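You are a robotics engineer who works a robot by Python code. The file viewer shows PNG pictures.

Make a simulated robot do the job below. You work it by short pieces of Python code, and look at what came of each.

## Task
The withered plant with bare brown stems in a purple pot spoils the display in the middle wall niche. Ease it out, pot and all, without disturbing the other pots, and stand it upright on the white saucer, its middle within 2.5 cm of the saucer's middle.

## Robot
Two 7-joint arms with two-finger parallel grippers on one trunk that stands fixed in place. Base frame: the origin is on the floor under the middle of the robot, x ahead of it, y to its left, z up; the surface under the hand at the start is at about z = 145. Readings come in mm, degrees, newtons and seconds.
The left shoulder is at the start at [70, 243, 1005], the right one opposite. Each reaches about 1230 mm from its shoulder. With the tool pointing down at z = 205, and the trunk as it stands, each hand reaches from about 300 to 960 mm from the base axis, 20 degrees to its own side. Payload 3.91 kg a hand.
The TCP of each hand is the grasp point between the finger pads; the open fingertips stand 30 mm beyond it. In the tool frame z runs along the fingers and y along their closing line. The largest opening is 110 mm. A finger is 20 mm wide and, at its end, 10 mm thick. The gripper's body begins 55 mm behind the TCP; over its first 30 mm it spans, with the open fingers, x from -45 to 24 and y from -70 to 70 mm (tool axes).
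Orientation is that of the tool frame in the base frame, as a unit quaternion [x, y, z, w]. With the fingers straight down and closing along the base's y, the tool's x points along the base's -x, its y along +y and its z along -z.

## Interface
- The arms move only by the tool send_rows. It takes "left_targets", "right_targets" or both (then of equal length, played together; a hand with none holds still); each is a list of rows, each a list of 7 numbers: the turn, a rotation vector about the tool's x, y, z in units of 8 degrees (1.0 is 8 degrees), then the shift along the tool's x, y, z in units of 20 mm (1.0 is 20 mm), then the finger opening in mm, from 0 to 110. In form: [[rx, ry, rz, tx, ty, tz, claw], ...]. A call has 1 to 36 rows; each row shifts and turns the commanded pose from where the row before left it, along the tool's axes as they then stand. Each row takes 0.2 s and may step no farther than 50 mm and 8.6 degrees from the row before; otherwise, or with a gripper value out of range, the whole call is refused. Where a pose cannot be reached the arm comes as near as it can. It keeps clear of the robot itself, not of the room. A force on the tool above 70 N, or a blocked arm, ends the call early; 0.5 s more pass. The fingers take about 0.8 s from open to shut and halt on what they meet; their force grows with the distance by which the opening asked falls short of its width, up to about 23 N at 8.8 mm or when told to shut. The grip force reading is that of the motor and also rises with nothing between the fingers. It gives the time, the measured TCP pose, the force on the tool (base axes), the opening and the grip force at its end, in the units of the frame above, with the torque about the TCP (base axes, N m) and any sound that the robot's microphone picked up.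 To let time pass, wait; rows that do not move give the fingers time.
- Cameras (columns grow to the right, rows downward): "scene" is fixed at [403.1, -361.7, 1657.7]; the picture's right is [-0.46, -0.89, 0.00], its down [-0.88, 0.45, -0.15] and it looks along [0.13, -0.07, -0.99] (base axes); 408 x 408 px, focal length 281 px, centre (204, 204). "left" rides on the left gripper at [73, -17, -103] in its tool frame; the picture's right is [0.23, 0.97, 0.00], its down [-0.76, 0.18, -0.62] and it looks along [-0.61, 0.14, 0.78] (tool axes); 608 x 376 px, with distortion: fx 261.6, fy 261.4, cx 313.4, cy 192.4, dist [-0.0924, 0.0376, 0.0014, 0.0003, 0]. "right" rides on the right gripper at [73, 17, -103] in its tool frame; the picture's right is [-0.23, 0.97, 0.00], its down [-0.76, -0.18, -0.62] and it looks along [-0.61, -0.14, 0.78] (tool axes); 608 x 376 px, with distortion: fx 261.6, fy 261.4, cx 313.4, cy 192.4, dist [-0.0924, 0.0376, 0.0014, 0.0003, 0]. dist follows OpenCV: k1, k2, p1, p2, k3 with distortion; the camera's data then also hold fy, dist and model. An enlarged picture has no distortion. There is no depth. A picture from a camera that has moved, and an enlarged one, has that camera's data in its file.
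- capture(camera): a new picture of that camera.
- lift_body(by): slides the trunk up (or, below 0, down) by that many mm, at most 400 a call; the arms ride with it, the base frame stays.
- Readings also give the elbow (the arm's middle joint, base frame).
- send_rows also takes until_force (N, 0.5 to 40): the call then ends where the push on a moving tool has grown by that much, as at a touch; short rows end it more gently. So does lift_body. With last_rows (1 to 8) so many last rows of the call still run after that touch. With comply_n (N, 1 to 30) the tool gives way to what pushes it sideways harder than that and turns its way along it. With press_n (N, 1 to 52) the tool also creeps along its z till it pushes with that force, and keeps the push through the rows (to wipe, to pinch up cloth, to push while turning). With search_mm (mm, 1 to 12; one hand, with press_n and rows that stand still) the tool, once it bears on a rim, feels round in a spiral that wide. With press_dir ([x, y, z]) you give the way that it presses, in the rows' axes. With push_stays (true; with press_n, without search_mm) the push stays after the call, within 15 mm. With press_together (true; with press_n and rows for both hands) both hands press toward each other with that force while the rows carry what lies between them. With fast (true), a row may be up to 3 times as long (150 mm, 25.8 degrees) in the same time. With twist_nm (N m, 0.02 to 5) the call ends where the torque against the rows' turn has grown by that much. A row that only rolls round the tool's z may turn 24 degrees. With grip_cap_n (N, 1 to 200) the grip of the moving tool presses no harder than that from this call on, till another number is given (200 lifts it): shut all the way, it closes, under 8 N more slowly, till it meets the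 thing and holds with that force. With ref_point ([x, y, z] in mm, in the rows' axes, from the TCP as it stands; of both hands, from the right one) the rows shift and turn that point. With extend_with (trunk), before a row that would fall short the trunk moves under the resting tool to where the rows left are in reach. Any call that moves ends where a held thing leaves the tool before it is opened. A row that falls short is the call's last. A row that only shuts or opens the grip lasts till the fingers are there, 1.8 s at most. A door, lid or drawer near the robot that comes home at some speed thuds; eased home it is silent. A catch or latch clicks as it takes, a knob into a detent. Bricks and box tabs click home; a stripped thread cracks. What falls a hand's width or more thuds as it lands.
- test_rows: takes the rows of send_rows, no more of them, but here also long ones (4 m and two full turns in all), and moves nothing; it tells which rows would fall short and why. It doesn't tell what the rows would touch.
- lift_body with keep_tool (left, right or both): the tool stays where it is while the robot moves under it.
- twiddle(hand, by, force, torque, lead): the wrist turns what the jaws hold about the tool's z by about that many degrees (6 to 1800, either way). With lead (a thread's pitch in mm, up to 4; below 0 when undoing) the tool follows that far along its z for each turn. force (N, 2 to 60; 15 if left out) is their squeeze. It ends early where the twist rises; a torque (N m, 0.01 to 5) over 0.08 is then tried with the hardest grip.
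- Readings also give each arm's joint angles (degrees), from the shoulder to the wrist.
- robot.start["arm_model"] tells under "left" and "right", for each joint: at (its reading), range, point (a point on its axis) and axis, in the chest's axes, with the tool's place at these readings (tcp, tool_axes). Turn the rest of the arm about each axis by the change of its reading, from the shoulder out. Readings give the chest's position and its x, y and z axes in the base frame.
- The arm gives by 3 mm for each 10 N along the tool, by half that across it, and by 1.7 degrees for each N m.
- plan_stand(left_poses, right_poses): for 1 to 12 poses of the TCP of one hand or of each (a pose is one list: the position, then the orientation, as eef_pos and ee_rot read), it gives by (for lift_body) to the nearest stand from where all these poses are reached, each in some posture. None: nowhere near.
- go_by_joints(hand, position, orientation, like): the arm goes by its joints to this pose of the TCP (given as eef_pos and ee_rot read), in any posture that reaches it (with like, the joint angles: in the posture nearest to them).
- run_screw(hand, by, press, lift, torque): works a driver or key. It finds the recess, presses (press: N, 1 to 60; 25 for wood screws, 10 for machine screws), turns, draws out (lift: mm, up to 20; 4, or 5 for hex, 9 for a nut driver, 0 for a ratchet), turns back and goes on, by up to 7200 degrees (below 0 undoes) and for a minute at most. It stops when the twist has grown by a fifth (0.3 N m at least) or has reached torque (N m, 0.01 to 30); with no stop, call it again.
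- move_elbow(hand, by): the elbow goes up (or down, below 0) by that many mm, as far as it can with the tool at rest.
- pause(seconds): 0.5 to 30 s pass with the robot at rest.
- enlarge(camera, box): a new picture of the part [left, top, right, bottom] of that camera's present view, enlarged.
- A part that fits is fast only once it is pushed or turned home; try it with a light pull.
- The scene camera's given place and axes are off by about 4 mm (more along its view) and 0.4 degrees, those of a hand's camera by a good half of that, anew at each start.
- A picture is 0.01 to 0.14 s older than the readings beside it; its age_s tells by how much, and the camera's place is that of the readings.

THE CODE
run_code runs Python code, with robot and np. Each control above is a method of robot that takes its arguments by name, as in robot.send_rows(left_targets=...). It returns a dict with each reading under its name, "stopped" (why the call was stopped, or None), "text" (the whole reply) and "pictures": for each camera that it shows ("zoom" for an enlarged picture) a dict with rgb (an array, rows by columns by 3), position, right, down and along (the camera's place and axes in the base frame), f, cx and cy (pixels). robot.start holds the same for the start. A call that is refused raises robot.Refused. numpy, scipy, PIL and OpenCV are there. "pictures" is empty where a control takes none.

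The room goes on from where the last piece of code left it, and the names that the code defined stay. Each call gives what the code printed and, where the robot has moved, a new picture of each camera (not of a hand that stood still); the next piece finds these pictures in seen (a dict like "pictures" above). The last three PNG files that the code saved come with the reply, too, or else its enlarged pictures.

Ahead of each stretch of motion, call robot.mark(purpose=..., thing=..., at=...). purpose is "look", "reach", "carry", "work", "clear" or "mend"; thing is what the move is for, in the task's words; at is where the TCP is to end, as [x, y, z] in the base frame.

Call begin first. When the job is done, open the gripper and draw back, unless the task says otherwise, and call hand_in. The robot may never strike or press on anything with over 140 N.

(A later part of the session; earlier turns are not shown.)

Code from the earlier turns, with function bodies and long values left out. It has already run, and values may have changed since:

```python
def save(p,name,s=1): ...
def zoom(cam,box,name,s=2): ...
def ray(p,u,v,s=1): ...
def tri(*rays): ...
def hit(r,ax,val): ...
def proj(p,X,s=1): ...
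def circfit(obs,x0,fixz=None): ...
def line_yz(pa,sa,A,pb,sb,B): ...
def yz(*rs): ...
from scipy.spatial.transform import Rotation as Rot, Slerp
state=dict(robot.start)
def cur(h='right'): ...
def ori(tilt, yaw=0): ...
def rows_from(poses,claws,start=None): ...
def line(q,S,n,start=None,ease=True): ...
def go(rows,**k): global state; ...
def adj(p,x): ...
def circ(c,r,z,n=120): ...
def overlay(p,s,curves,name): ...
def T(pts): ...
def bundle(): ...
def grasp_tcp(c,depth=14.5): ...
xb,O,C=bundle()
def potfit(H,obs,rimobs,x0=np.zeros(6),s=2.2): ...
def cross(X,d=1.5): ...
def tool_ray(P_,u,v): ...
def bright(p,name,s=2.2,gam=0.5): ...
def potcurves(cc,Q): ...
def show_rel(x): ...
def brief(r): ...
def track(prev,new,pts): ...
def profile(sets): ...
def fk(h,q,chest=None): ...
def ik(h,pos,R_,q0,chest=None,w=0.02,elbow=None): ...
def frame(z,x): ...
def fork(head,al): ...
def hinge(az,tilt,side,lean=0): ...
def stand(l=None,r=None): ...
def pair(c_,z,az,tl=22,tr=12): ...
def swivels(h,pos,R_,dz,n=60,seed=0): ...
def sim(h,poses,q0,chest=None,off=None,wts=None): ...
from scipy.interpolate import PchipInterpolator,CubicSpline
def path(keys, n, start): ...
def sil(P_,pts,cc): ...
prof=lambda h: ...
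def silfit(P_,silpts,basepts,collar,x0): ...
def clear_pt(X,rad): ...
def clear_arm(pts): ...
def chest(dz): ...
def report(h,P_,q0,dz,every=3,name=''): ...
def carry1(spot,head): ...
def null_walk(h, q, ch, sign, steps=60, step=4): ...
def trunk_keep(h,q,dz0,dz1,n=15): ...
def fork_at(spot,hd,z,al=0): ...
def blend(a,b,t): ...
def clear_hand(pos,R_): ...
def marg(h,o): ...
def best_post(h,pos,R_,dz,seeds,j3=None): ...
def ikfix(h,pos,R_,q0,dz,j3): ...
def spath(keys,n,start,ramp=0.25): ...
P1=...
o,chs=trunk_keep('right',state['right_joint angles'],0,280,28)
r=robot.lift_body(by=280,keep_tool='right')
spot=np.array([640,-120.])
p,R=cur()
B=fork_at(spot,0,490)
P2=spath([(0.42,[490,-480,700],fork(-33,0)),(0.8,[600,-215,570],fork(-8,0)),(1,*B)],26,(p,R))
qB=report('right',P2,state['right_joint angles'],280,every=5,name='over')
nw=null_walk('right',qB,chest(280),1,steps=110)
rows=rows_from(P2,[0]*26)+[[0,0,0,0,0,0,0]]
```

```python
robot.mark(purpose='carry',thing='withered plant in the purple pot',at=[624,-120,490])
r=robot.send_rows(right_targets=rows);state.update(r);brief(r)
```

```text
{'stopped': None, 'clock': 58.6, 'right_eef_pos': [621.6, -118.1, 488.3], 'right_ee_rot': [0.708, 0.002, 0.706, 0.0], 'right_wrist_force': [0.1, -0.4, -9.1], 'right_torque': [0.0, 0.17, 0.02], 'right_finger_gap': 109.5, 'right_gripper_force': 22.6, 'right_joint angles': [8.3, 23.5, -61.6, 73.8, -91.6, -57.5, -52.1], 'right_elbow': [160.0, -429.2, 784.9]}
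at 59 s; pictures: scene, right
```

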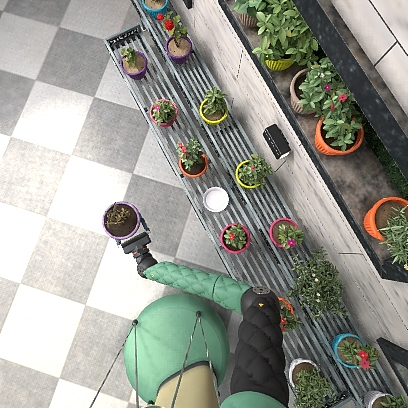

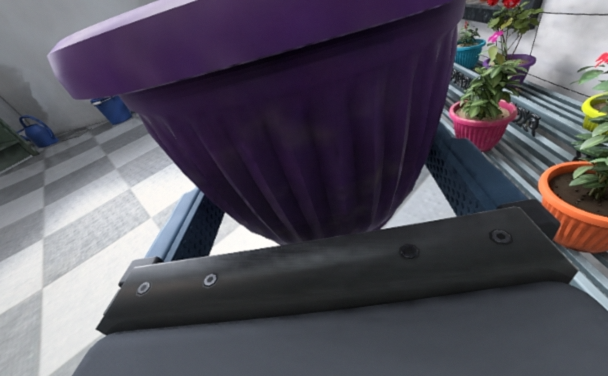

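```python
p,R=cur();spot=(p+R.apply([0,0,16]))[:2];print(spot)
nw=null_walk('right',state['right_joint angles'],chest(280),1,steps=110)
def grips(c_,zr,az,tr=12,lr=-25,tl=20,ll=28):
    a_=np.radians(az);rad=np.array([np.cos(a_),np.sin(a_),0]);out=[]
    for sg,H_ in ((1,hinge(az,tl,1,ll)),(-1,hinge(az+180,tr,1,lr))):
        bead=np.array([*c_,zr-6])+sg*66*rad
        zt_=H_.apply([0,0,1]);low=max(-(H_.apply([sx*10,sy*7,0]))[2] for sx in(1,-1) for sy in (1,-1) if H_.apply([0,sy,0])@(sg*rad)<0)
        out.append((bead-zt_*(30-(9-low)/-zt_[2]),H_))
    return out
for j3 in (-130,-140):
  qB2=[t[0] for t in nw if t[0][2]>j3][-1]
  Bf=(p-[0,0,400],R);Cf=fork_at(spot,0,20,22)
  qC=report('right',line(*Cf,5,start=Bf),qB2,-120,every=5,name=f'j3 {j3} set down')
  for az in (15,):
    (Lg,LH),(Rg,RH)=grips(spot,101,az);(Ls,_),(Rs,_)=grips((599,-530),250,az)
    P3=path([(0.2,Cf[0]+[-70,0,25],Cf[1]),(0.7,Rg-RH.apply([0,0,75]),blend(Cf[1],RH,0.85)),(0.85,Rg-RH.apply([0,0,45]),RH),(1,Rg,RH)],30,Cf)
    qD=report('right',P3,qC,-120,every=6,name='to hinge')
    for tz in (0,120):
        rise=240-tz
        P4=path([(0.3,Rg+[0,-20,rise*0.85],RH),(0.5,Rg+[-10,-130,rise],RH),(1,[*Rs[:2],Rg[2]+rise],RH)],16,(Rg,RH))
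        qE=report('right',P4,qD,-120+tz if tz==0 else -120,every=0,name='')
        o=sim('right',[(a+[0,0,tz],b) for a,b in P4],qD,chest(-120+tz));print('  trunk',tz,[t[1][3].round().tolist() for t in o[3::4]],o[-1][0].round(),min(clear_arm(t[1]) for t in o))
lp,lR=cur('left');lp=lp-[0,0,400]
PL=path([(0.8,Lg-LH.apply([0,0,70]),LH),(1,Lg,LH)],25,(lp,lR))
qL=report('left',PL,state['left_joint angles'],-120,every=5)
qL=report('left',path([(0.3,Lg+[0,-20,200],LH),(0.5,Lg+[-10,-130,240],LH),(0.85,Ls+[0,0,90],LH),(1,Ls,LH)],20,(Lg,LH)),qL,-120,every=4)
```

```text
[ 637.59987196 -118.05480262]
j3 -130 set down right dz -120 worst (21, 0) err 0.0
    [ 622. -118.   20.] [  46.   19. -128.   71.  -31.  -73.  -39.] [ 424. -396.  507.] (23, 0)
to hinge right dz -120 worst (-15, 0) err 0.0
    [ 552. -118.   45.] [  45.   23. -129.   81.  -32.  -81.  -41.] [ 413. -424.  511.] (4, 0)
    [ 547. -112.  105.] [  44.   27. -116.   93.  -15.  -86.  -37.] [ 404. -459.  521.] (4, 0)
    [ 546. -103.  170.] [  43.   30. -103.  102.    3.  -92.  -31.] [ 391. -483.  525.] (9, 0)
    [ 550. -107.  167.] [ 39.  31. -92. 100.  16. -91. -24.] [ 370. -490.  511.] (-2, 0)
    [ 567. -127.  115.] [ 37.  30. -91.  93.  18. -84. -23.] [ 361. -486.  501.] (-15, 0)
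 right dz -120 worst (1, 0) err 0.0
  trunk 0 [[381.0, -548.0, 567.0], [329.0, -646.0, 637.0], [244.0, -724.0, 713.0], [166.0, -766.0, 788.0]] [ 43.  79. -84. 119.  31. -67. -41.] (1, 0)
 right dz -120 worst (-45, 0) err 0.1
  trunk 120 [[369.0, -527.0, 657.0], [325.0, -619.0, 713.0], [261.0, -695.0, 780.0], [202.0, -743.0, 846.0]] [ 39.  71. -89. 108.  24. -61. -36.] (44, 8)
j3 -140 set down right dz -120 worst (42, 9) err 0.0
    [ 622. -118.   20.] [  50.   16. -137.   71.  -24.  -76.  -33.] [ 455. -364.  527.] (44, 9)
to hinge right dz -120 worst (12, 0) err 0.0
    [ 552. -118.   45.] [  50.   18. -139.   81.  -25.  -84.  -35.] [ 450. -388.  531.] (48, 0)
    [ 547. -112.  105.] [  51.   24. -126.   93.   -9.  -87.  -31.] [ 446. -432.  548.] (42, 0)
    [ 546. -103.  170.] [  50.   28. -112.  102.    9.  -91.  -24.] [ 435. -468.  558.] (45, 0)
    [ 550. -107.  167.] [  46.   30. -102.  100.   22.  -88.  -17.] [ 413. -484.  546.] (30, 0)
    [ 567. -127.  115.] [  44.   30. -101.   93.   23.  -82.  -17.] [ 402. -481.  533.] (12, 0)
 right dz -120 worst (21, 8) err 0.0
  trunk 0 [[421.0, -546.0, 610.0], [363.0, -646.0, 678.0], [270.0, -724.0, 742.0], [180.0, -766.0, 804.0]] [ 55.  79. -98. 119.  31. -66. -39.] (21, 8)
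 right dz -120 worst (-43, 0) err 0.1
  trunk 120 [[410.0, -523.0, 694.0], [364.0, -616.0, 749.0], [294.0, -693.0, 808.0], [225.0, -742.0, 866.0]] [  50.   71. -102.  108.   24.  -60.  -32.] (45, 8)
 left dz -120 worst (226, 9) err 0.1
    [773. -58. 582.] [ 63.  20. -66.  94.  67. -96.  49.] [536. 399. 661.] (431, 1)
    [752. -55. 407.] [ 52.  23. -70.  91.  64. -79.  26.] [481. 420. 582.] (384, 1)
    [734. -54. 270.] [ 45.  22. -72.  81.  69. -65.  -3.] [442. 411. 531.] (395, 9)
    [718. -54. 172.] [ 41.  18. -72.  68.  79. -61. -35.] [420. 380. 497.] (285, 9)
    [705. -90. 113.] [ 39.  13. -73.  60.  79. -57. -39.] [414. 328. 476.] (226, 9)
 left dz -120 worst (15, 1) err 9.3
    [705. -99. 269.] [ 44.  20. -72.  79.  77. -64. -23.] [441. 389. 520.] (372, 1)
    [ 702. -152.  340.] [ 48.  17. -72.  83.  76. -68. -15.] [466. 365. 538.] (320, 1)
    [ 686. -309.  353.] [ 50.   3. -74.  73.  72. -67. -10.] [488. 231. 543.] (172, 1)
    [ 668. -490.  352.] [ 52. -17. -76.  50.  71. -63. -12.] [470.  45. 580.] (25, 1)
    [ 667. -502.  262.] [ 53. -23. -87.  34.  85. -53. -22.] [453.  -2. 593.] (16, 1)
at 59 s; pictures: none, as the robot has not moved
```

```python
robot.mark(purpose='carry',thing='withered plant in the purple pot',at=[622,-118,90])
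r=robot.move_elbow(hand='right',by=140);state.update(r);brief(r)
pts=fk('right',state['right_joint angles'])[2];print(clear_arm(pts-[0,0,400]),clear_arm(pts-[0,0,330]))
```

```text
{'stopped': None, 'clock': 61.3, 'right_eef_pos': [621.7, -118.2, 488.4], 'right_ee_rot': [0.707, 0.001, 0.707, -0.001], 'right_wrist_force': [0.5, -0.2, -9.3], 'right_torque': [0.01, 0.19, 0.0], 'right_finger_gap': 109.6, 'right_gripper_force': 23.3, 'right_joint angles': [48.9, 17.6, -135.4, 73.9, -39.3, -96.0, -34.4], 'right_elbow': [445.9, -380.8, 919.7]}
(46, 9) (86, 0)
at 61 s; pictures: scene, right
```

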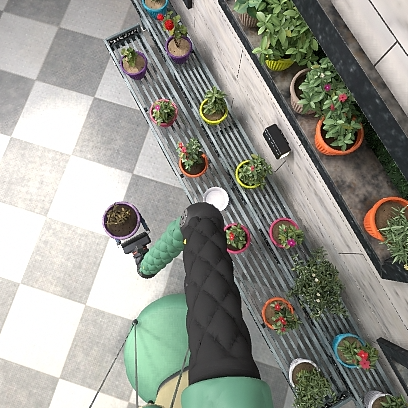

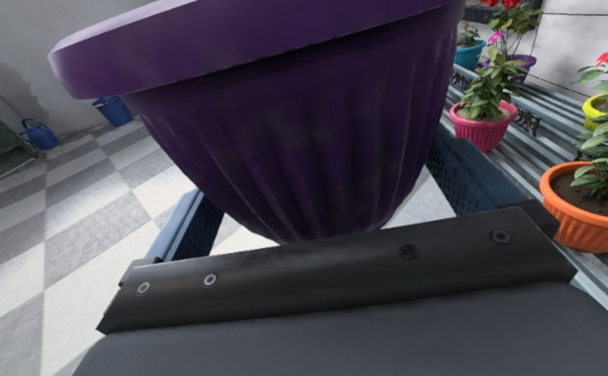

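```python
r=robot.lift_body(by=-400);state.update(r);brief(r);print(r['chest position'],r['left_eef_pos'])
```

```text
{'stopped': None, 'clock': 66.6, 'right_eef_pos': [621.5, -118.2, 89.9], 'right_ee_rot': [0.707, 0.001, 0.708, -0.001], 'right_wrist_force': [0.7, 0.7, -9.3], 'right_torque': [0.03, 0.18, -0.03], 'right_finger_gap': 109.6, 'right_gripper_force': 23.2, 'right_joint angles': [49.0, 17.3, -135.5, 73.4, -39.0, -95.7, -34.0], 'right_elbow': [449.3, -378.6, 522.3]}
[10.9, -0.6, 884.9] [795.5, -63.3, 796.5]
at 67 s; pictures: scene, right, left
```

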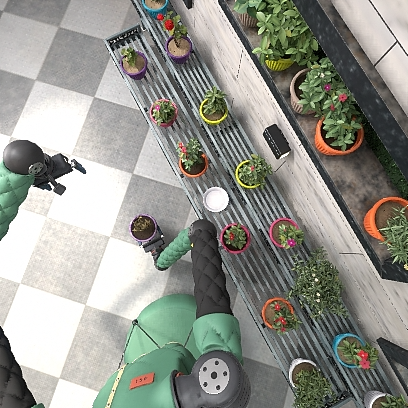

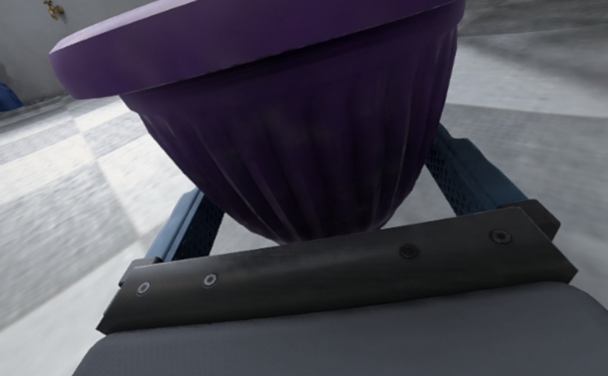

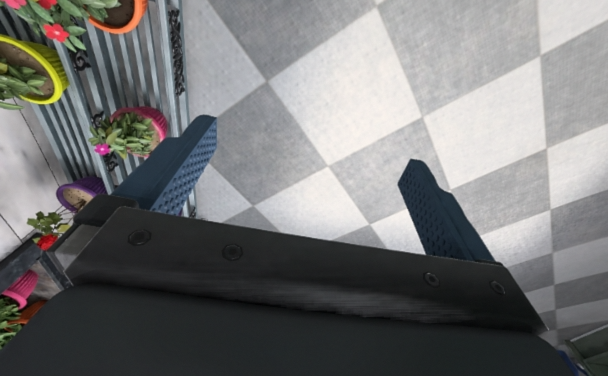

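```python
g1=zoom('right',[0,0,608,376],'a.png',2.2);bright(g1,'a.png',gam=0.6)
s23=zoom('scene',[110,195,190,275],'c.png',2.2)
```

```text
at 67 s; pictures: a.png, c.png
```

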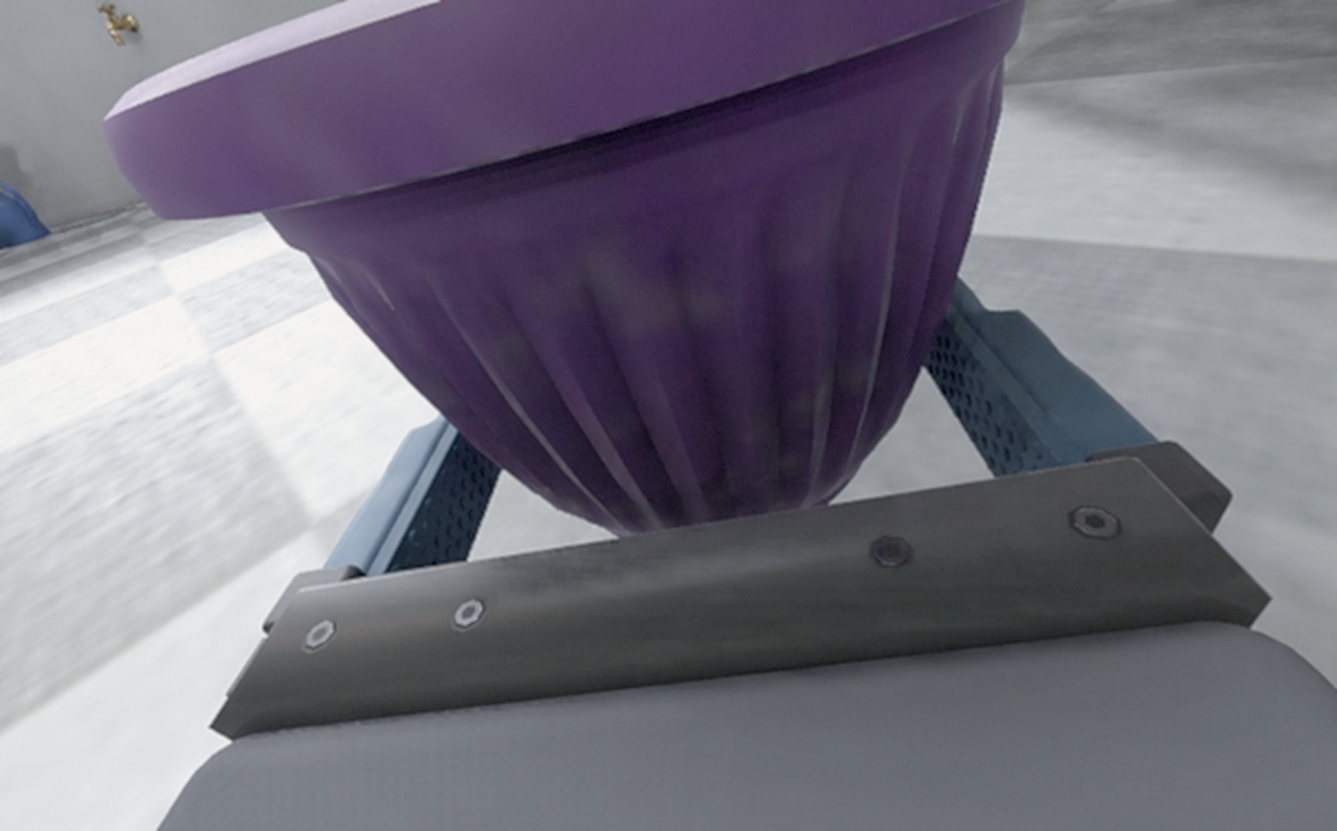

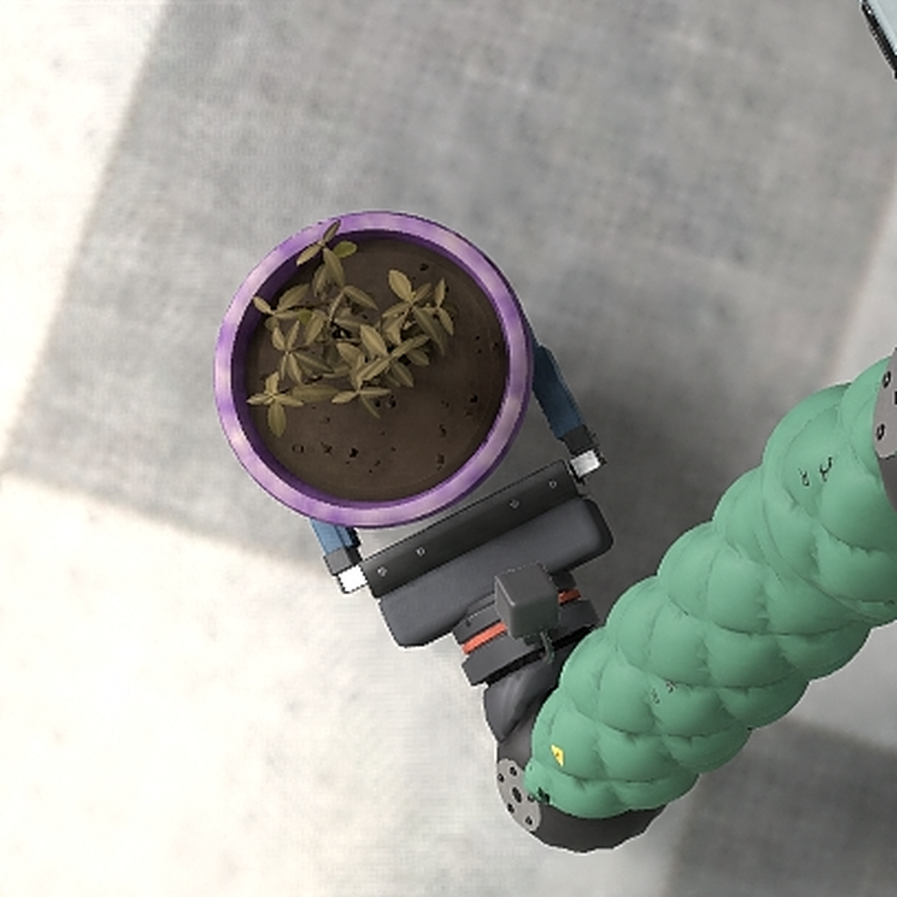

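```python
p,R=cur()
robot.mark(purpose='carry',thing='withered plant in the purple pot',at=[632,-85,26])
P=spath([(0.6,[630,-92,58],fork(0,5)),(1,[632,-85,41],fork(0,14.5))],9,(p,R),ramp=0.35)
r=robot.send_rows(right_targets=rows_from(P,[0]*9));state.update(r);brief(r)
p,R=cur()
r=robot.send_rows(right_targets=rows_from(line(p-[0,0,13],R,9,ease=False),[0]*9),until_force=2);state.update(r);brief(r)
g2=zoom('right',[0,0,608,376],'a.png',2.2);bright(g2,'a.png',gam=0.6)
s24=zoom('scene',[100,190,180,270],'c.png',2.2)
```

```text
{'stopped': None, 'clock': 69.3, 'right_eef_pos': [633.6, -87.1, 40.1], 'right_ee_rot': [0.791, 0.001, 0.612, -0.001], 'right_wrist_force': [-0.2, -0.3, -9.4], 'right_torque': [0.01, 0.26, 0.02], 'right_finger_gap': 109.6, 'right_gripper_force': 22.6, 'right_joint angles': [43.0, 19.0, -122.1, 70.6, -38.4, -78.0, -41.4], 'right_elbow': [411.7, -384.7, 490.8]}
{'stopped': "stopped in row 4 (right hand): the force on the tool changed by as much as was asked; the commanded pose now lies on the row's line, as far along as the tool got", 'clock': 70.6, 'right_eef_pos': [633.7, -87.0, 37.6], 'right_ee_rot': [0.791, 0.0, 0.612, 0.0], 'right_wrist_force': [0.2, 0.2, -8.3], 'right_torque': [0.01, 0.18, 0.0], 'right_finger_gap': 109.6, 'right_gripper_force': 22.8, 'right_joint angles': [42.7, 18.6, -122.0, 69.8, -38.5, -77.8, -41.2], 'right_elbow': [406.9, -388.0, 486.5]}
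at 71 s; pictures: scene, right, a.png, c.png
```

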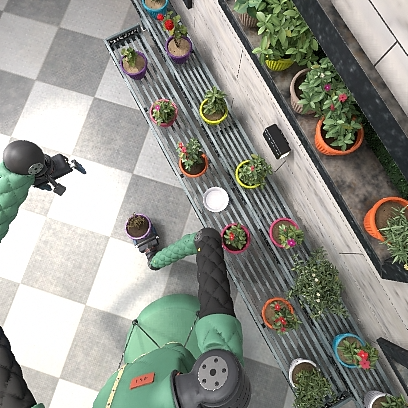

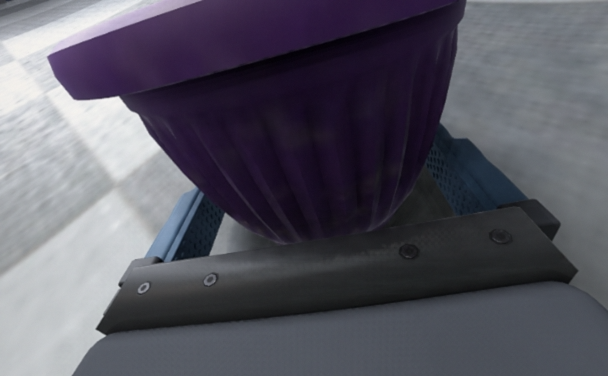

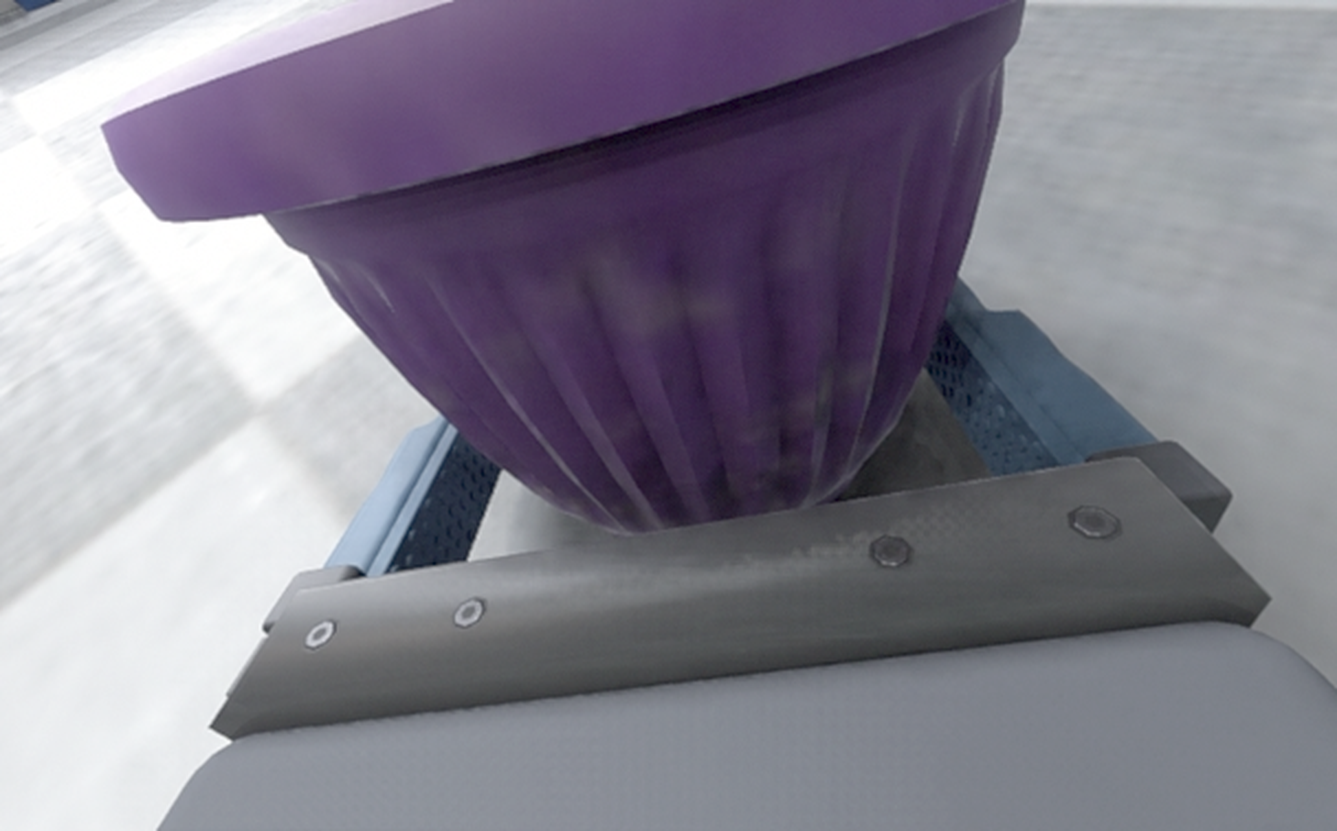

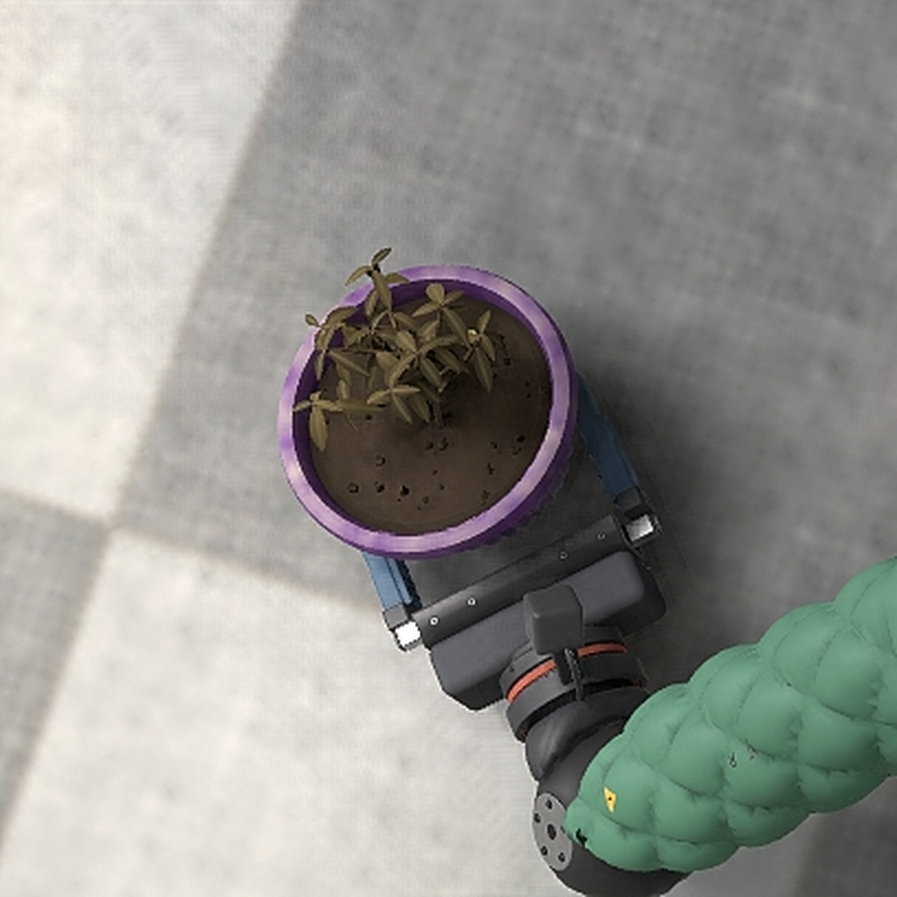

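```python
p,R=cur()
P=line([p[0]-11.5,p[1],p[2]-9.5],fork(0,22),8,ease=False)
r=robot.send_rows(right_targets=rows_from(P,[0]*8)+[[0,0,0,0,0,0,0]]*2,until_force=12);state.update(r);brief(r)
g3=zoom('right',[0,0,608,376],'a.png',2.2);bright(g3,'a.png',gam=0.6)
s25=zoom('scene',[100,190,180,270],'c.png',2.2)
```

```text
{'stopped': None, 'clock': 72.8, 'right_eef_pos': [624.1, -86.2, 29.5], 'right_ee_rot': [0.826, 0.003, 0.564, 0.006], 'right_wrist_force': [2.8, 0.9, -0.7], 'right_mean force': [2.55, 0.31, -1.52], 'right_torque': [-0.36, -0.05, 0.14], 'right_finger_gap': 109.6, 'right_gripper_force': 22.9, 'right_joint angles': [43.2, 19.9, -121.3, 72.8, -33.6, -73.7, -44.8], 'right_elbow': [411.3, -397.5, 493.4]}
at 73 s; pictures: scene, right, a.png, c.png
```

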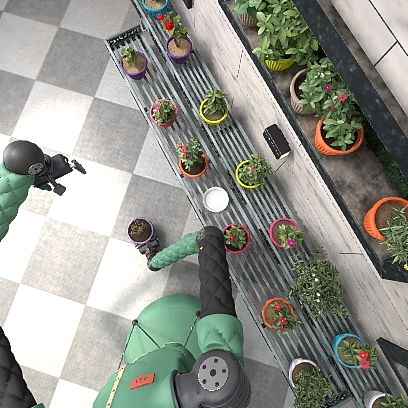

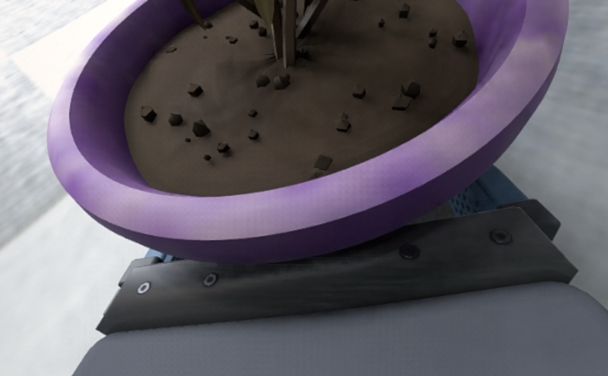

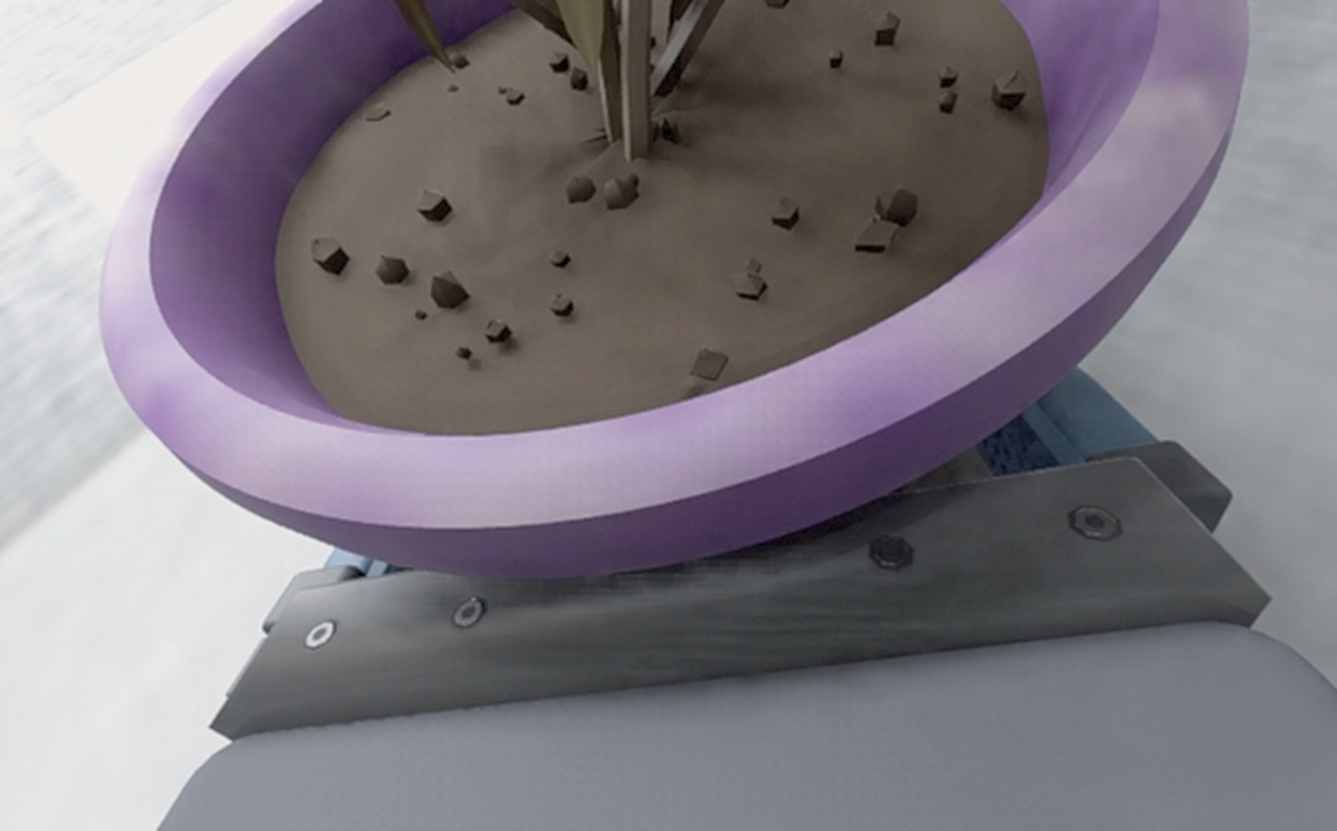

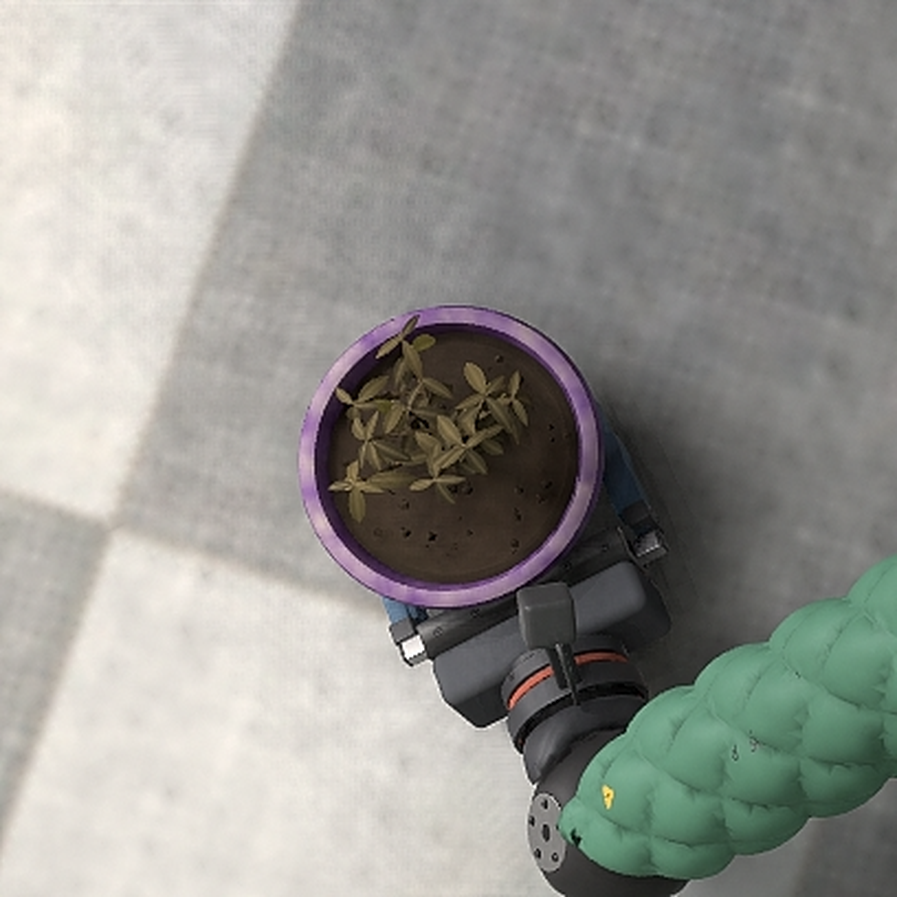

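```python
p,R=cur()
robot.mark(purpose='clear',thing='withered plant in the purple pot',at=[round(float(v),1) for v in p+[-55,0,8]])
way=[[0,0,0],[0,0,-0.3],[-1.5,0,-0.6],[-5,0,-0.6],[-11,0,-0.3],[-20,0,0],[-32,0,1.5],[-45,0,5],[-55,0,9]]
r=robot.send_rows(right_targets=rows_from([(p+np.array(w,float),R) for w in way],[110]*len(way)));state.update(r);brief(r)
g4=zoom('right',[0,0,608,376],'a.png',2.2);bright(g4,'a.png',gam=0.6)
s26=zoom('scene',[110,200,178,268],'c.png',2.2)
```

```text
{'stopped': None, 'clock': 76.0, 'right_eef_pos': [566.3, -85.7, 37.5], 'right_ee_rot': [0.83, 0.001, 0.558, 0.001], 'right_wrist_force': [0.2, 0.0, -0.4], 'right_torque': [-0.01, -0.01, 0.0], 'right_finger_gap': 110.2, 'right_gripper_force': 0.1, 'right_joint angles': [41.7, 22.1, -122.0, 79.1, -34.8, -78.3, -45.9], 'right_elbow': [397.4, -417.7, 492.9]}
at 76 s; pictures: scene, right, a.png, c.png
```

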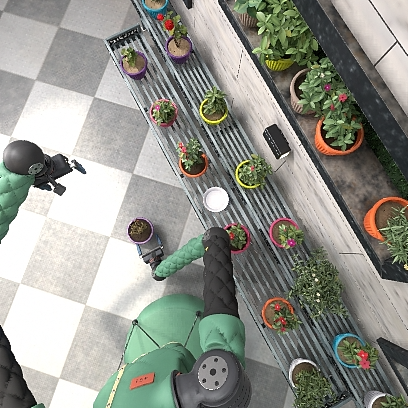

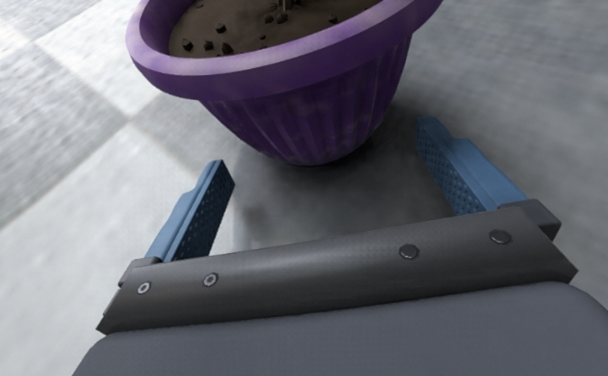

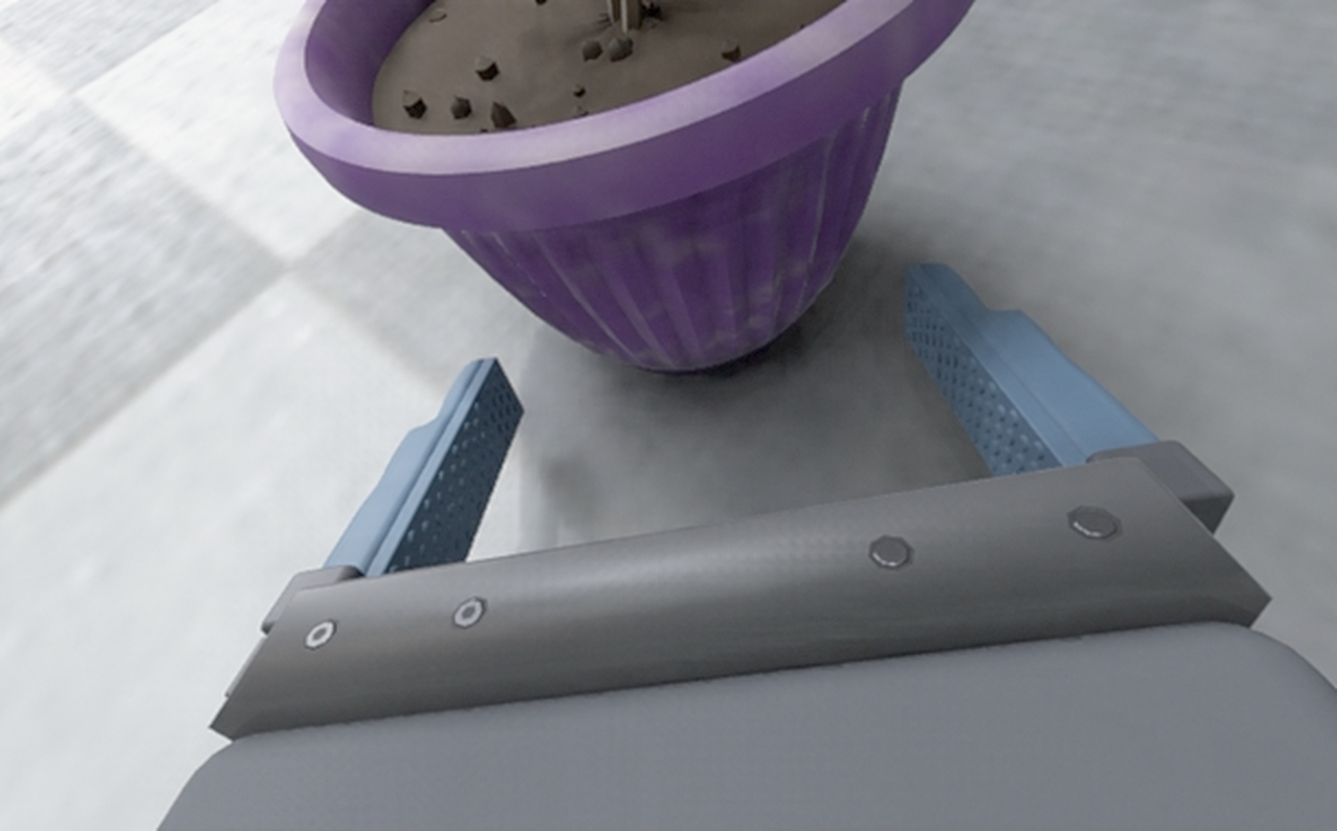

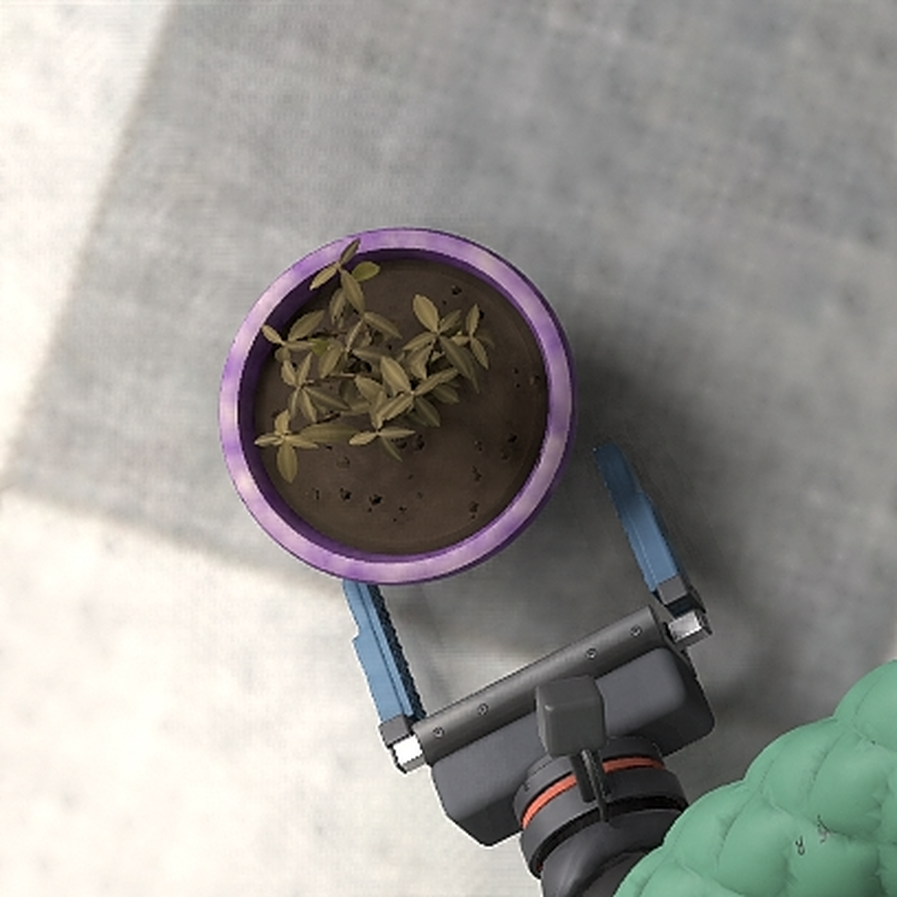

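```python
G4=adj(g4,xb[6:12]);S26=adj(s26,xb[:6])
print(circfit([(S26,2.2,[(239,405),(285,293),(398,249),(505,297),(549,400),(505,510),(395,561),(283,515)])],[640,-86,101,65],fixz=101))
print(circfit([(G4,2.2,[(304,50),(330,105),(400,133),(500,133),(600,113),(700,78),(790,33)])],[640,-86,101,65]))
xs=silfit(G4,[(465,255),(520,305),(570,338),(895,110),(872,190),(840,260),(670,375),(760,347)],[],[(400,220),(540,229),(700,193),(850,118)],[640,-86,101])
cF=xs[:2].copy();zF=101
az=20
(Lg,LH),(Rg,RH)=grips(cF,zF,az);print(Lg,Rg)
for h,(g_,H_) in (('L',(Lg,LH)),('R',(Rg,RH))):
    print(h,'bead in tool',H_.inv().apply(np.array([*cF,zF-6])+(1 if h=='L' else -1)*66*np.array([np.cos(np.radians(az)),np.sin(np.radians(az)),0])-g_).round(1),'y axis',H_.apply([0,1,0]).round(2),'x axis',H_.apply([1,0,0]).round(2))
    for sy in (1,-1): print('  tips',[(round(float(np.linalg.norm((g_+H_.apply([sx*10,sy*17,30]))[:2]-cF)),1),round(float((g_+H_.apply([sx*10,sy*17,30]))[2]-zF),1)) for sx in (1,-1)])
p,R=cur();lp,lR=cur('left')
Rp=Rg-RH.apply([0,0,48]);Lp=Lg-LH.apply([0,0,60])
PR=spath([(0.3,[525,-86,80],blend(R,RH,0.22)),(0.65,[527,-84,150],blend(R,RH,0.7)),(1,Rp,RH)],22,(p,R))
PL=spath([(0.7,Lp+[30,10,170],blend(lR,LH,0.85)),(1,Lp,LH)],22,(lp,lR))
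qD=report('right',PR,state['right_joint angles'],-120,every=4);qL=report('left',PL,state['left_joint angles'],-120,every=5)
ro=np.interp(range(22),[0,3,14,21],[110,110,34,34]);lo=np.interp(range(22),[0,14,21],[106,34,34])
def pot_gap(pos,S,g):
    pts=np.array([pos+S.apply([x,sy*(g/2+t),z]) for x in(-10,10) for sy in(-1,1) for t in (0,12) for z in (-50,-20,10,30)]+[pos+S.apply([x,y,-55]) for x in (-45,24) for y in (-55,0,55)])
    a=np.hypot(*(pts[:,:2]-cF).T)-np.where(pts[:,2]>zF-14,74,np.interp(pts[:,2],[0,20,40,87],[42,51,57,63]));b=pts[:,2]-zF
    return round(float(np.min(np.hypot(np.maximum(a,0),np.maximum(b,0)))))
print([pot_gap(a,b,g) for (a,b),g in zip(PR,ro)]);print([pot_gap(a,b,g) for (a,b),g in zip(PL,lo)])
rr=rows_from(PR,ro);ll=rows_from(PL,lo,start=(lp,lR))
print(np.linalg.norm(np.array(ll)[:,3:6],axis=1).max(),np.linalg.norm(np.array(rr)[:,:3],axis=1).max(),robot.test_rows(right_targets=rr,left_targets=ll)['text'])
```

```text
(array([647.9, -84.2, 102.3,  64.9]), np.float64(1.2))
(array([ 499. , -102.1,  145.5,    0. ]), np.float64(0.0))
[641.5 -87.5 104.1] [ 0.2  0.1 -0.6  0.1  0.2 -0.2  1.1 -0.5  0.3  0.1  0.   0.2  0.6 -0.3]
[706.43968573 -53.63931028 113.02408883] [ 572.22040207 -102.61513691  115.30216237]
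L bead in tool [-0.   0.  21.4] y axis [ 0.88  0.32 -0.34] x axis [-0.45  0.79 -0.42]
  tips [(78.0, -23.2), (81.9, -14.8)]
  tips [(46.2, -11.6), (50.6, -3.2)]
R bead in tool [-0.   0.  22.8] y axis [-0.92 -0.33 -0.21] x axis [ 0.23 -0.88  0.41]
  tips [(83.0, -11.9), (80.6, -20.0)]
  tips [(50.3, -4.8), (47.5, -12.9)]
 right dz -120 worst (-21, 0) err 0.0
    [544. -86.  52.] [  41.   23. -120.   82.  -32.  -80.  -46.] [ 387. -426.  488.] (-10, 0)
    [525. -86.  86.] [  40.   26. -114.   90.  -23.  -85.  -44.] [ 375. -448.  490.] (-19, 0)
    [526. -84. 138.] [  38.   29. -102.   99.   -7.  -90.  -39.] [ 362. -471.  493.] (-17, 0)
    [533. -84. 155.] [ 35.  29. -93. 100.   5. -91. -33.] [ 349. -477.  487.] (-20, 0)
    [553. -87. 158.] [ 34.  29. -87.  99.  13. -90. -30.] [ 346. -477.  484.] (-21, 0)
    [557. -87. 158.] [ 34.  29. -86.  98.  14. -89. -30.] [ 346. -476.  484.] (-21, 0)
 left dz -120 worst (276, 9) err 0.0
    [785. -41. 678.] [  68.   21.  -62.   95.   72. -102.   49.] [553. 404. 704.] (505, 1)
    [765. -19. 493.] [ 54.  27. -64.  95.  70. -82.  19.] [481. 455. 606.] (453, 1)
    [743. -12. 320.] [ 45.  26. -67.  86.  73. -68.  -9.] [429. 451. 539.] (440, 9)
    [718. -20. 180.] [ 39.  22. -68.  73.  76. -60. -29.] [400. 411. 491.] (293, 9)
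    [715. -22. 163.] [ 38.  21. -68.  71.  77. -59. -32.] [397. 404. 485.] (276, 9)
[14, 17, 21, 24, 25, 26, 24, 19, 5, 9, 13, 20, 27, 29, 30, 30, 30, 30, 30, 30, 30, 30]
[665, 649, 622, 588, 549, 510, 472, 435, 399, 363, 328, 293, 259, 226, 193, 160, 128, 98, 73, 54, 42, 39]
1.943392130185533 0.8355637204010832 every row is in reach
at 76 s; pictures: scene
```

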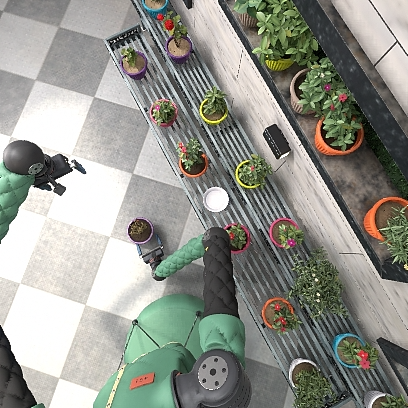

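```python
dz=-30
q=trunk_keep('right',state['right_joint angles'],-120,dz,9)[0][-1][0]
PR=spath([(0.3,[520,-86,80],blend(R,RH,0.2)),(0.65,[520,-84,152],blend(R,RH,0.7)),(1,Rp,RH)],22,(p,R))
qD=report('right',PR+line(Rg,RH,4,start=(Rp,RH)),q,dz,every=5)
PL=spath([(0.7,Lp+[30,10,200],blend(lR,LH,0.85)),(1,Lp,LH)],22,(lp+[0,0,90],lR))
qL=report('left',PL+line(Lg,LH,4,start=(Lp,LH)),state['left_joint angles'],dz,every=7)
(Ls,_),(Rs,_)=grips((599,-530),250,az);D=Rs-Rg
def joint_path(g_,H_): return spath([(0.3,g_+[0,-30,170],H_),(0.55,g_+[D[0]*0.35,-170,240],H_),(1,g_+[D[0],D[1],240],H_)],22,(g_,H_))
for j3 in (None,-142):
    q0=qD if j3 is None else [t[0] for t in null_walk('right',qD,chest(dz),1,steps=80) if t[0][2]>j3][-1]
    print('start',q0.round(),fk('right',q0,chest(dz))[2][3].round())
    qE=report('right',joint_path(Rg,RH),q0,dz,every=5);print('lowered',clear_arm(fk('right',qE,chest(dz-92))[2]))
qE=report('left',joint_path(Lg,LH),qL,dz,every=5);print('lowered',clear_arm(fk('left',qE,chest(dz-92))[2]))
```

```text
right dz -30 worst (41, 0) err 0.1
    [532. -86.  59.] [  35.   18. -120.   68.  -33.  -76.  -39.] [ 355. -377.  537.] (54, 0)
    [520. -85. 114.] [  35.   23. -110.   82.  -19.  -81.  -37.] [ 350. -420.  549.] (45, 0)
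    [522. -84. 154.] [ 33.  26. -96.  89.  -0. -83. -31.] [ 336. -445.  551.] (45, 0)
    [552. -87. 158.] [ 32.  26. -89.  87.  11. -81. -29.] [ 335. -444.  550.] (45, 0)
    [ 569. -100.  124.] [ 32.  24. -88.  81.  12. -77. -29.] [ 335. -434.  545.] (41, 0)
    [ 572. -103.  115.] [ 32.  24. -88.  80.  12. -75. -29.] [ 335. -431.  544.] (41, 0)
 left dz -30 worst (226, 9) err 0.0
    [778. -30. 670.] [ 61.  24. -64.  96.  70. -92.  36.] [518. 433. 741.] (519, 1)
    [747. -12. 387.] [ 44.  26. -68.  83.  72. -67.  -7.] [429. 444. 625.] (450, 1)
    [715. -22. 169.] [ 36.  16. -68.  57.  79. -55. -41.] [391. 356. 555.] (281, 9)
    [706. -54. 113.] [ 35.   9. -68.  46.  80. -52. -48.] [390. 293. 542.] (226, 9)
start [ 32.  24. -88.  80.  12. -75. -29.] [ 335. -431.  544.]
 right dz -30 worst (34, 8) err 0.0
    [ 572. -113.  223.] [ 35.  30. -86.  95.  15. -85. -31.] [ 345. -485.  579.] (60, 0)
    [ 565. -203.  338.] [ 38.  43. -83. 111.  19. -90. -33.] [ 327. -587.  649.] (109, 0)
    [ 547. -374.  355.] [ 37.  61. -82. 115.  21. -77. -37.] [ 249. -696.  742.] (91, 8)
    [ 532. -526.  355.] [ 35.  73. -82. 112.  24. -62. -42.] [ 185. -748.  821.] (39, 8)
    [ 530. -545.  355.] [ 35.  74. -83. 111.  24. -60. -43.] [ 178. -753.  830.] (34, 8)
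lowered (-29, 0)
start [  63.   10. -142.   80.   40.  -59.    5.] [ 531. -314.  704.]
 right dz -30 worst (49, 0) err 0.0
    [ 572. -113.  223.] [  72.   15. -141.   95.   41.  -65.    7.] [ 562. -356.  786.] (261, 0)
    [ 565. -203.  338.] [  84.   26. -144.  111.   40.  -67.    6.] [ 558. -456.  892.] (253, 0)
    [ 547. -374.  355.] [  86.   46. -147.  115.   29.  -62.   -4.] [ 454. -618.  919.] (133, 0)
    [ 532. -526.  355.] [  87.   63. -147.  112.   24.  -53.  -18.] [ 329. -715.  933.] (52, 0)
    [ 530. -545.  355.] [  87.   65. -147.  111.   24.  -52.  -20.] [ 313. -724.  935.] (49, 0)
lowered (-29, 0)
 left dz -30 worst (32, 1) err 0.1
    [706. -64. 221.] [ 38.  17. -70.  66.  76. -57. -32.] [400. 363. 564.] (334, 9)
    [ 699. -154.  336.] [ 42.  14. -71.  76.  71. -62. -17.] [433. 342. 587.] (323, 1)
    [ 681. -325.  353.] [ 44.  -1. -74.  65.  67. -61. -11.] [452. 198. 596.] (164, 1)
    [ 666. -477.  353.] [ 46. -18. -74.  44.  67. -57. -14.] [437.  36. 636.] (44, 1)
    [ 664. -496.  353.] [ 47. -21. -74.  39.  67. -56. -16.] [431.  11. 646.] (32, 1)
lowered (29, 1)
at 76 s; pictures: none, as the robot has not moved
```

```python
robot.mark(purpose='reach',thing='withered plant in the purple pot',at=[round(float(v),1) for v in Rg])
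r=robot.lift_body(by=90,keep_tool='right');state.update(r);brief(r)
p,R=cur();lp,lR=cur('left')
PR=spath([(0.3,[518,-86,80],blend(R,RH,0.2)),(0.65,[518,-84,152],blend(R,RH,0.7)),(1,Rp,RH)],24,(p,R))
PL=spath([(0.7,Lp+[30,10,200],blend(lR,LH,0.85)),(1,Lp,LH)],24,(lp,lR))
ro=np.interp(range(24),[0,3,15,23],[110,110,38,38]);lo=np.interp(range(24),[0,15,23],[106,38,38])
gaps=[pot_gap(a,b,g) for (a,b),g in zip(PR,ro)];print(gaps)
rr=rows_from(PR,ro);ll=rows_from(PL,lo,start=(lp,lR))
t=robot.test_rows(right_targets=rr,left_targets=ll)['text'];print(t)
def brief2(r): print({a:r[a] for a in r if a in('stopped','clock') or a.endswith(('eef_pos','ee_rot','mean force','wrist_force','torque','finger_gap','gripper_force','elbow','joint angles'))})
if min(gaps)>=5 and t.startswith('every'):
    r=robot.send_rows(right_targets=rr,left_targets=ll);state.update(r);brief2(r)
    k1=zoom('right',[100,0,480,260],'a.png',2.2);k2=zoom('left',[0,0,608,376],'b.png',2.2)
```

```text
{'stopped': None, 'clock': 78.0, 'right_eef_pos': [565.4, -87.0, 35.9], 'right_ee_rot': [0.83, 0.001, 0.558, 0.001], 'right_wrist_force': [-0.4, -1.2, -0.6], 'right_torque': [-0.01, -0.03, -0.01], 'right_finger_gap': 110.2, 'right_gripper_force': 0.1, 'right_joint angles': [36.0, 15.4, -122.7, 61.6, -36.8, -72.7, -38.2], 'right_elbow': [369.4, -357.2, 534.9]}
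[16, 18, 22, 26, 29, 31, 32, 30, 15, 12, 15, 20, 26, 32, 34, 34, 34, 33, 31, 30, 30, 30, 30, 30]
every row is in reach
{'stopped': None, 'clock': 83.9, 'left_eef_pos': [710.5, -21.7, 164.4], 'left_ee_rot': [0.516, 0.809, -0.268, 0.088], 'left_wrist_force': [-0.6, -0.6, 0.1], 'left_torque': [0.01, -0.01, -0.03], 'left_finger_gap': 38.1, 'left_gripper_force': 0.0, 'left_joint angles': [39.5, 17.8, -76.9, 59.7, 84.8, -50.6, -39.1], 'left_elbow': [411.2, 374.5, 573.4], 'right_eef_pos': [558.5, -86.5, 159.4], 'right_ee_rot': [0.784, -0.573, 0.234, 0.038], 'right_wrist_force': [-0.3, 0.9, -0.5], 'right_torque': [0.02, 0.03, -0.03], 'right_finger_gap': 38.3, 'right_gripper_force': 0.1, 'right_joint angles': [32.0, 26.1, -88.0, 87.9, 11.2, -81.9, -28.5], 'right_elbow': [336.1, -446.9, 549.5]}
at 84 s; pictures: scene, right, left, a.png, b.png
```

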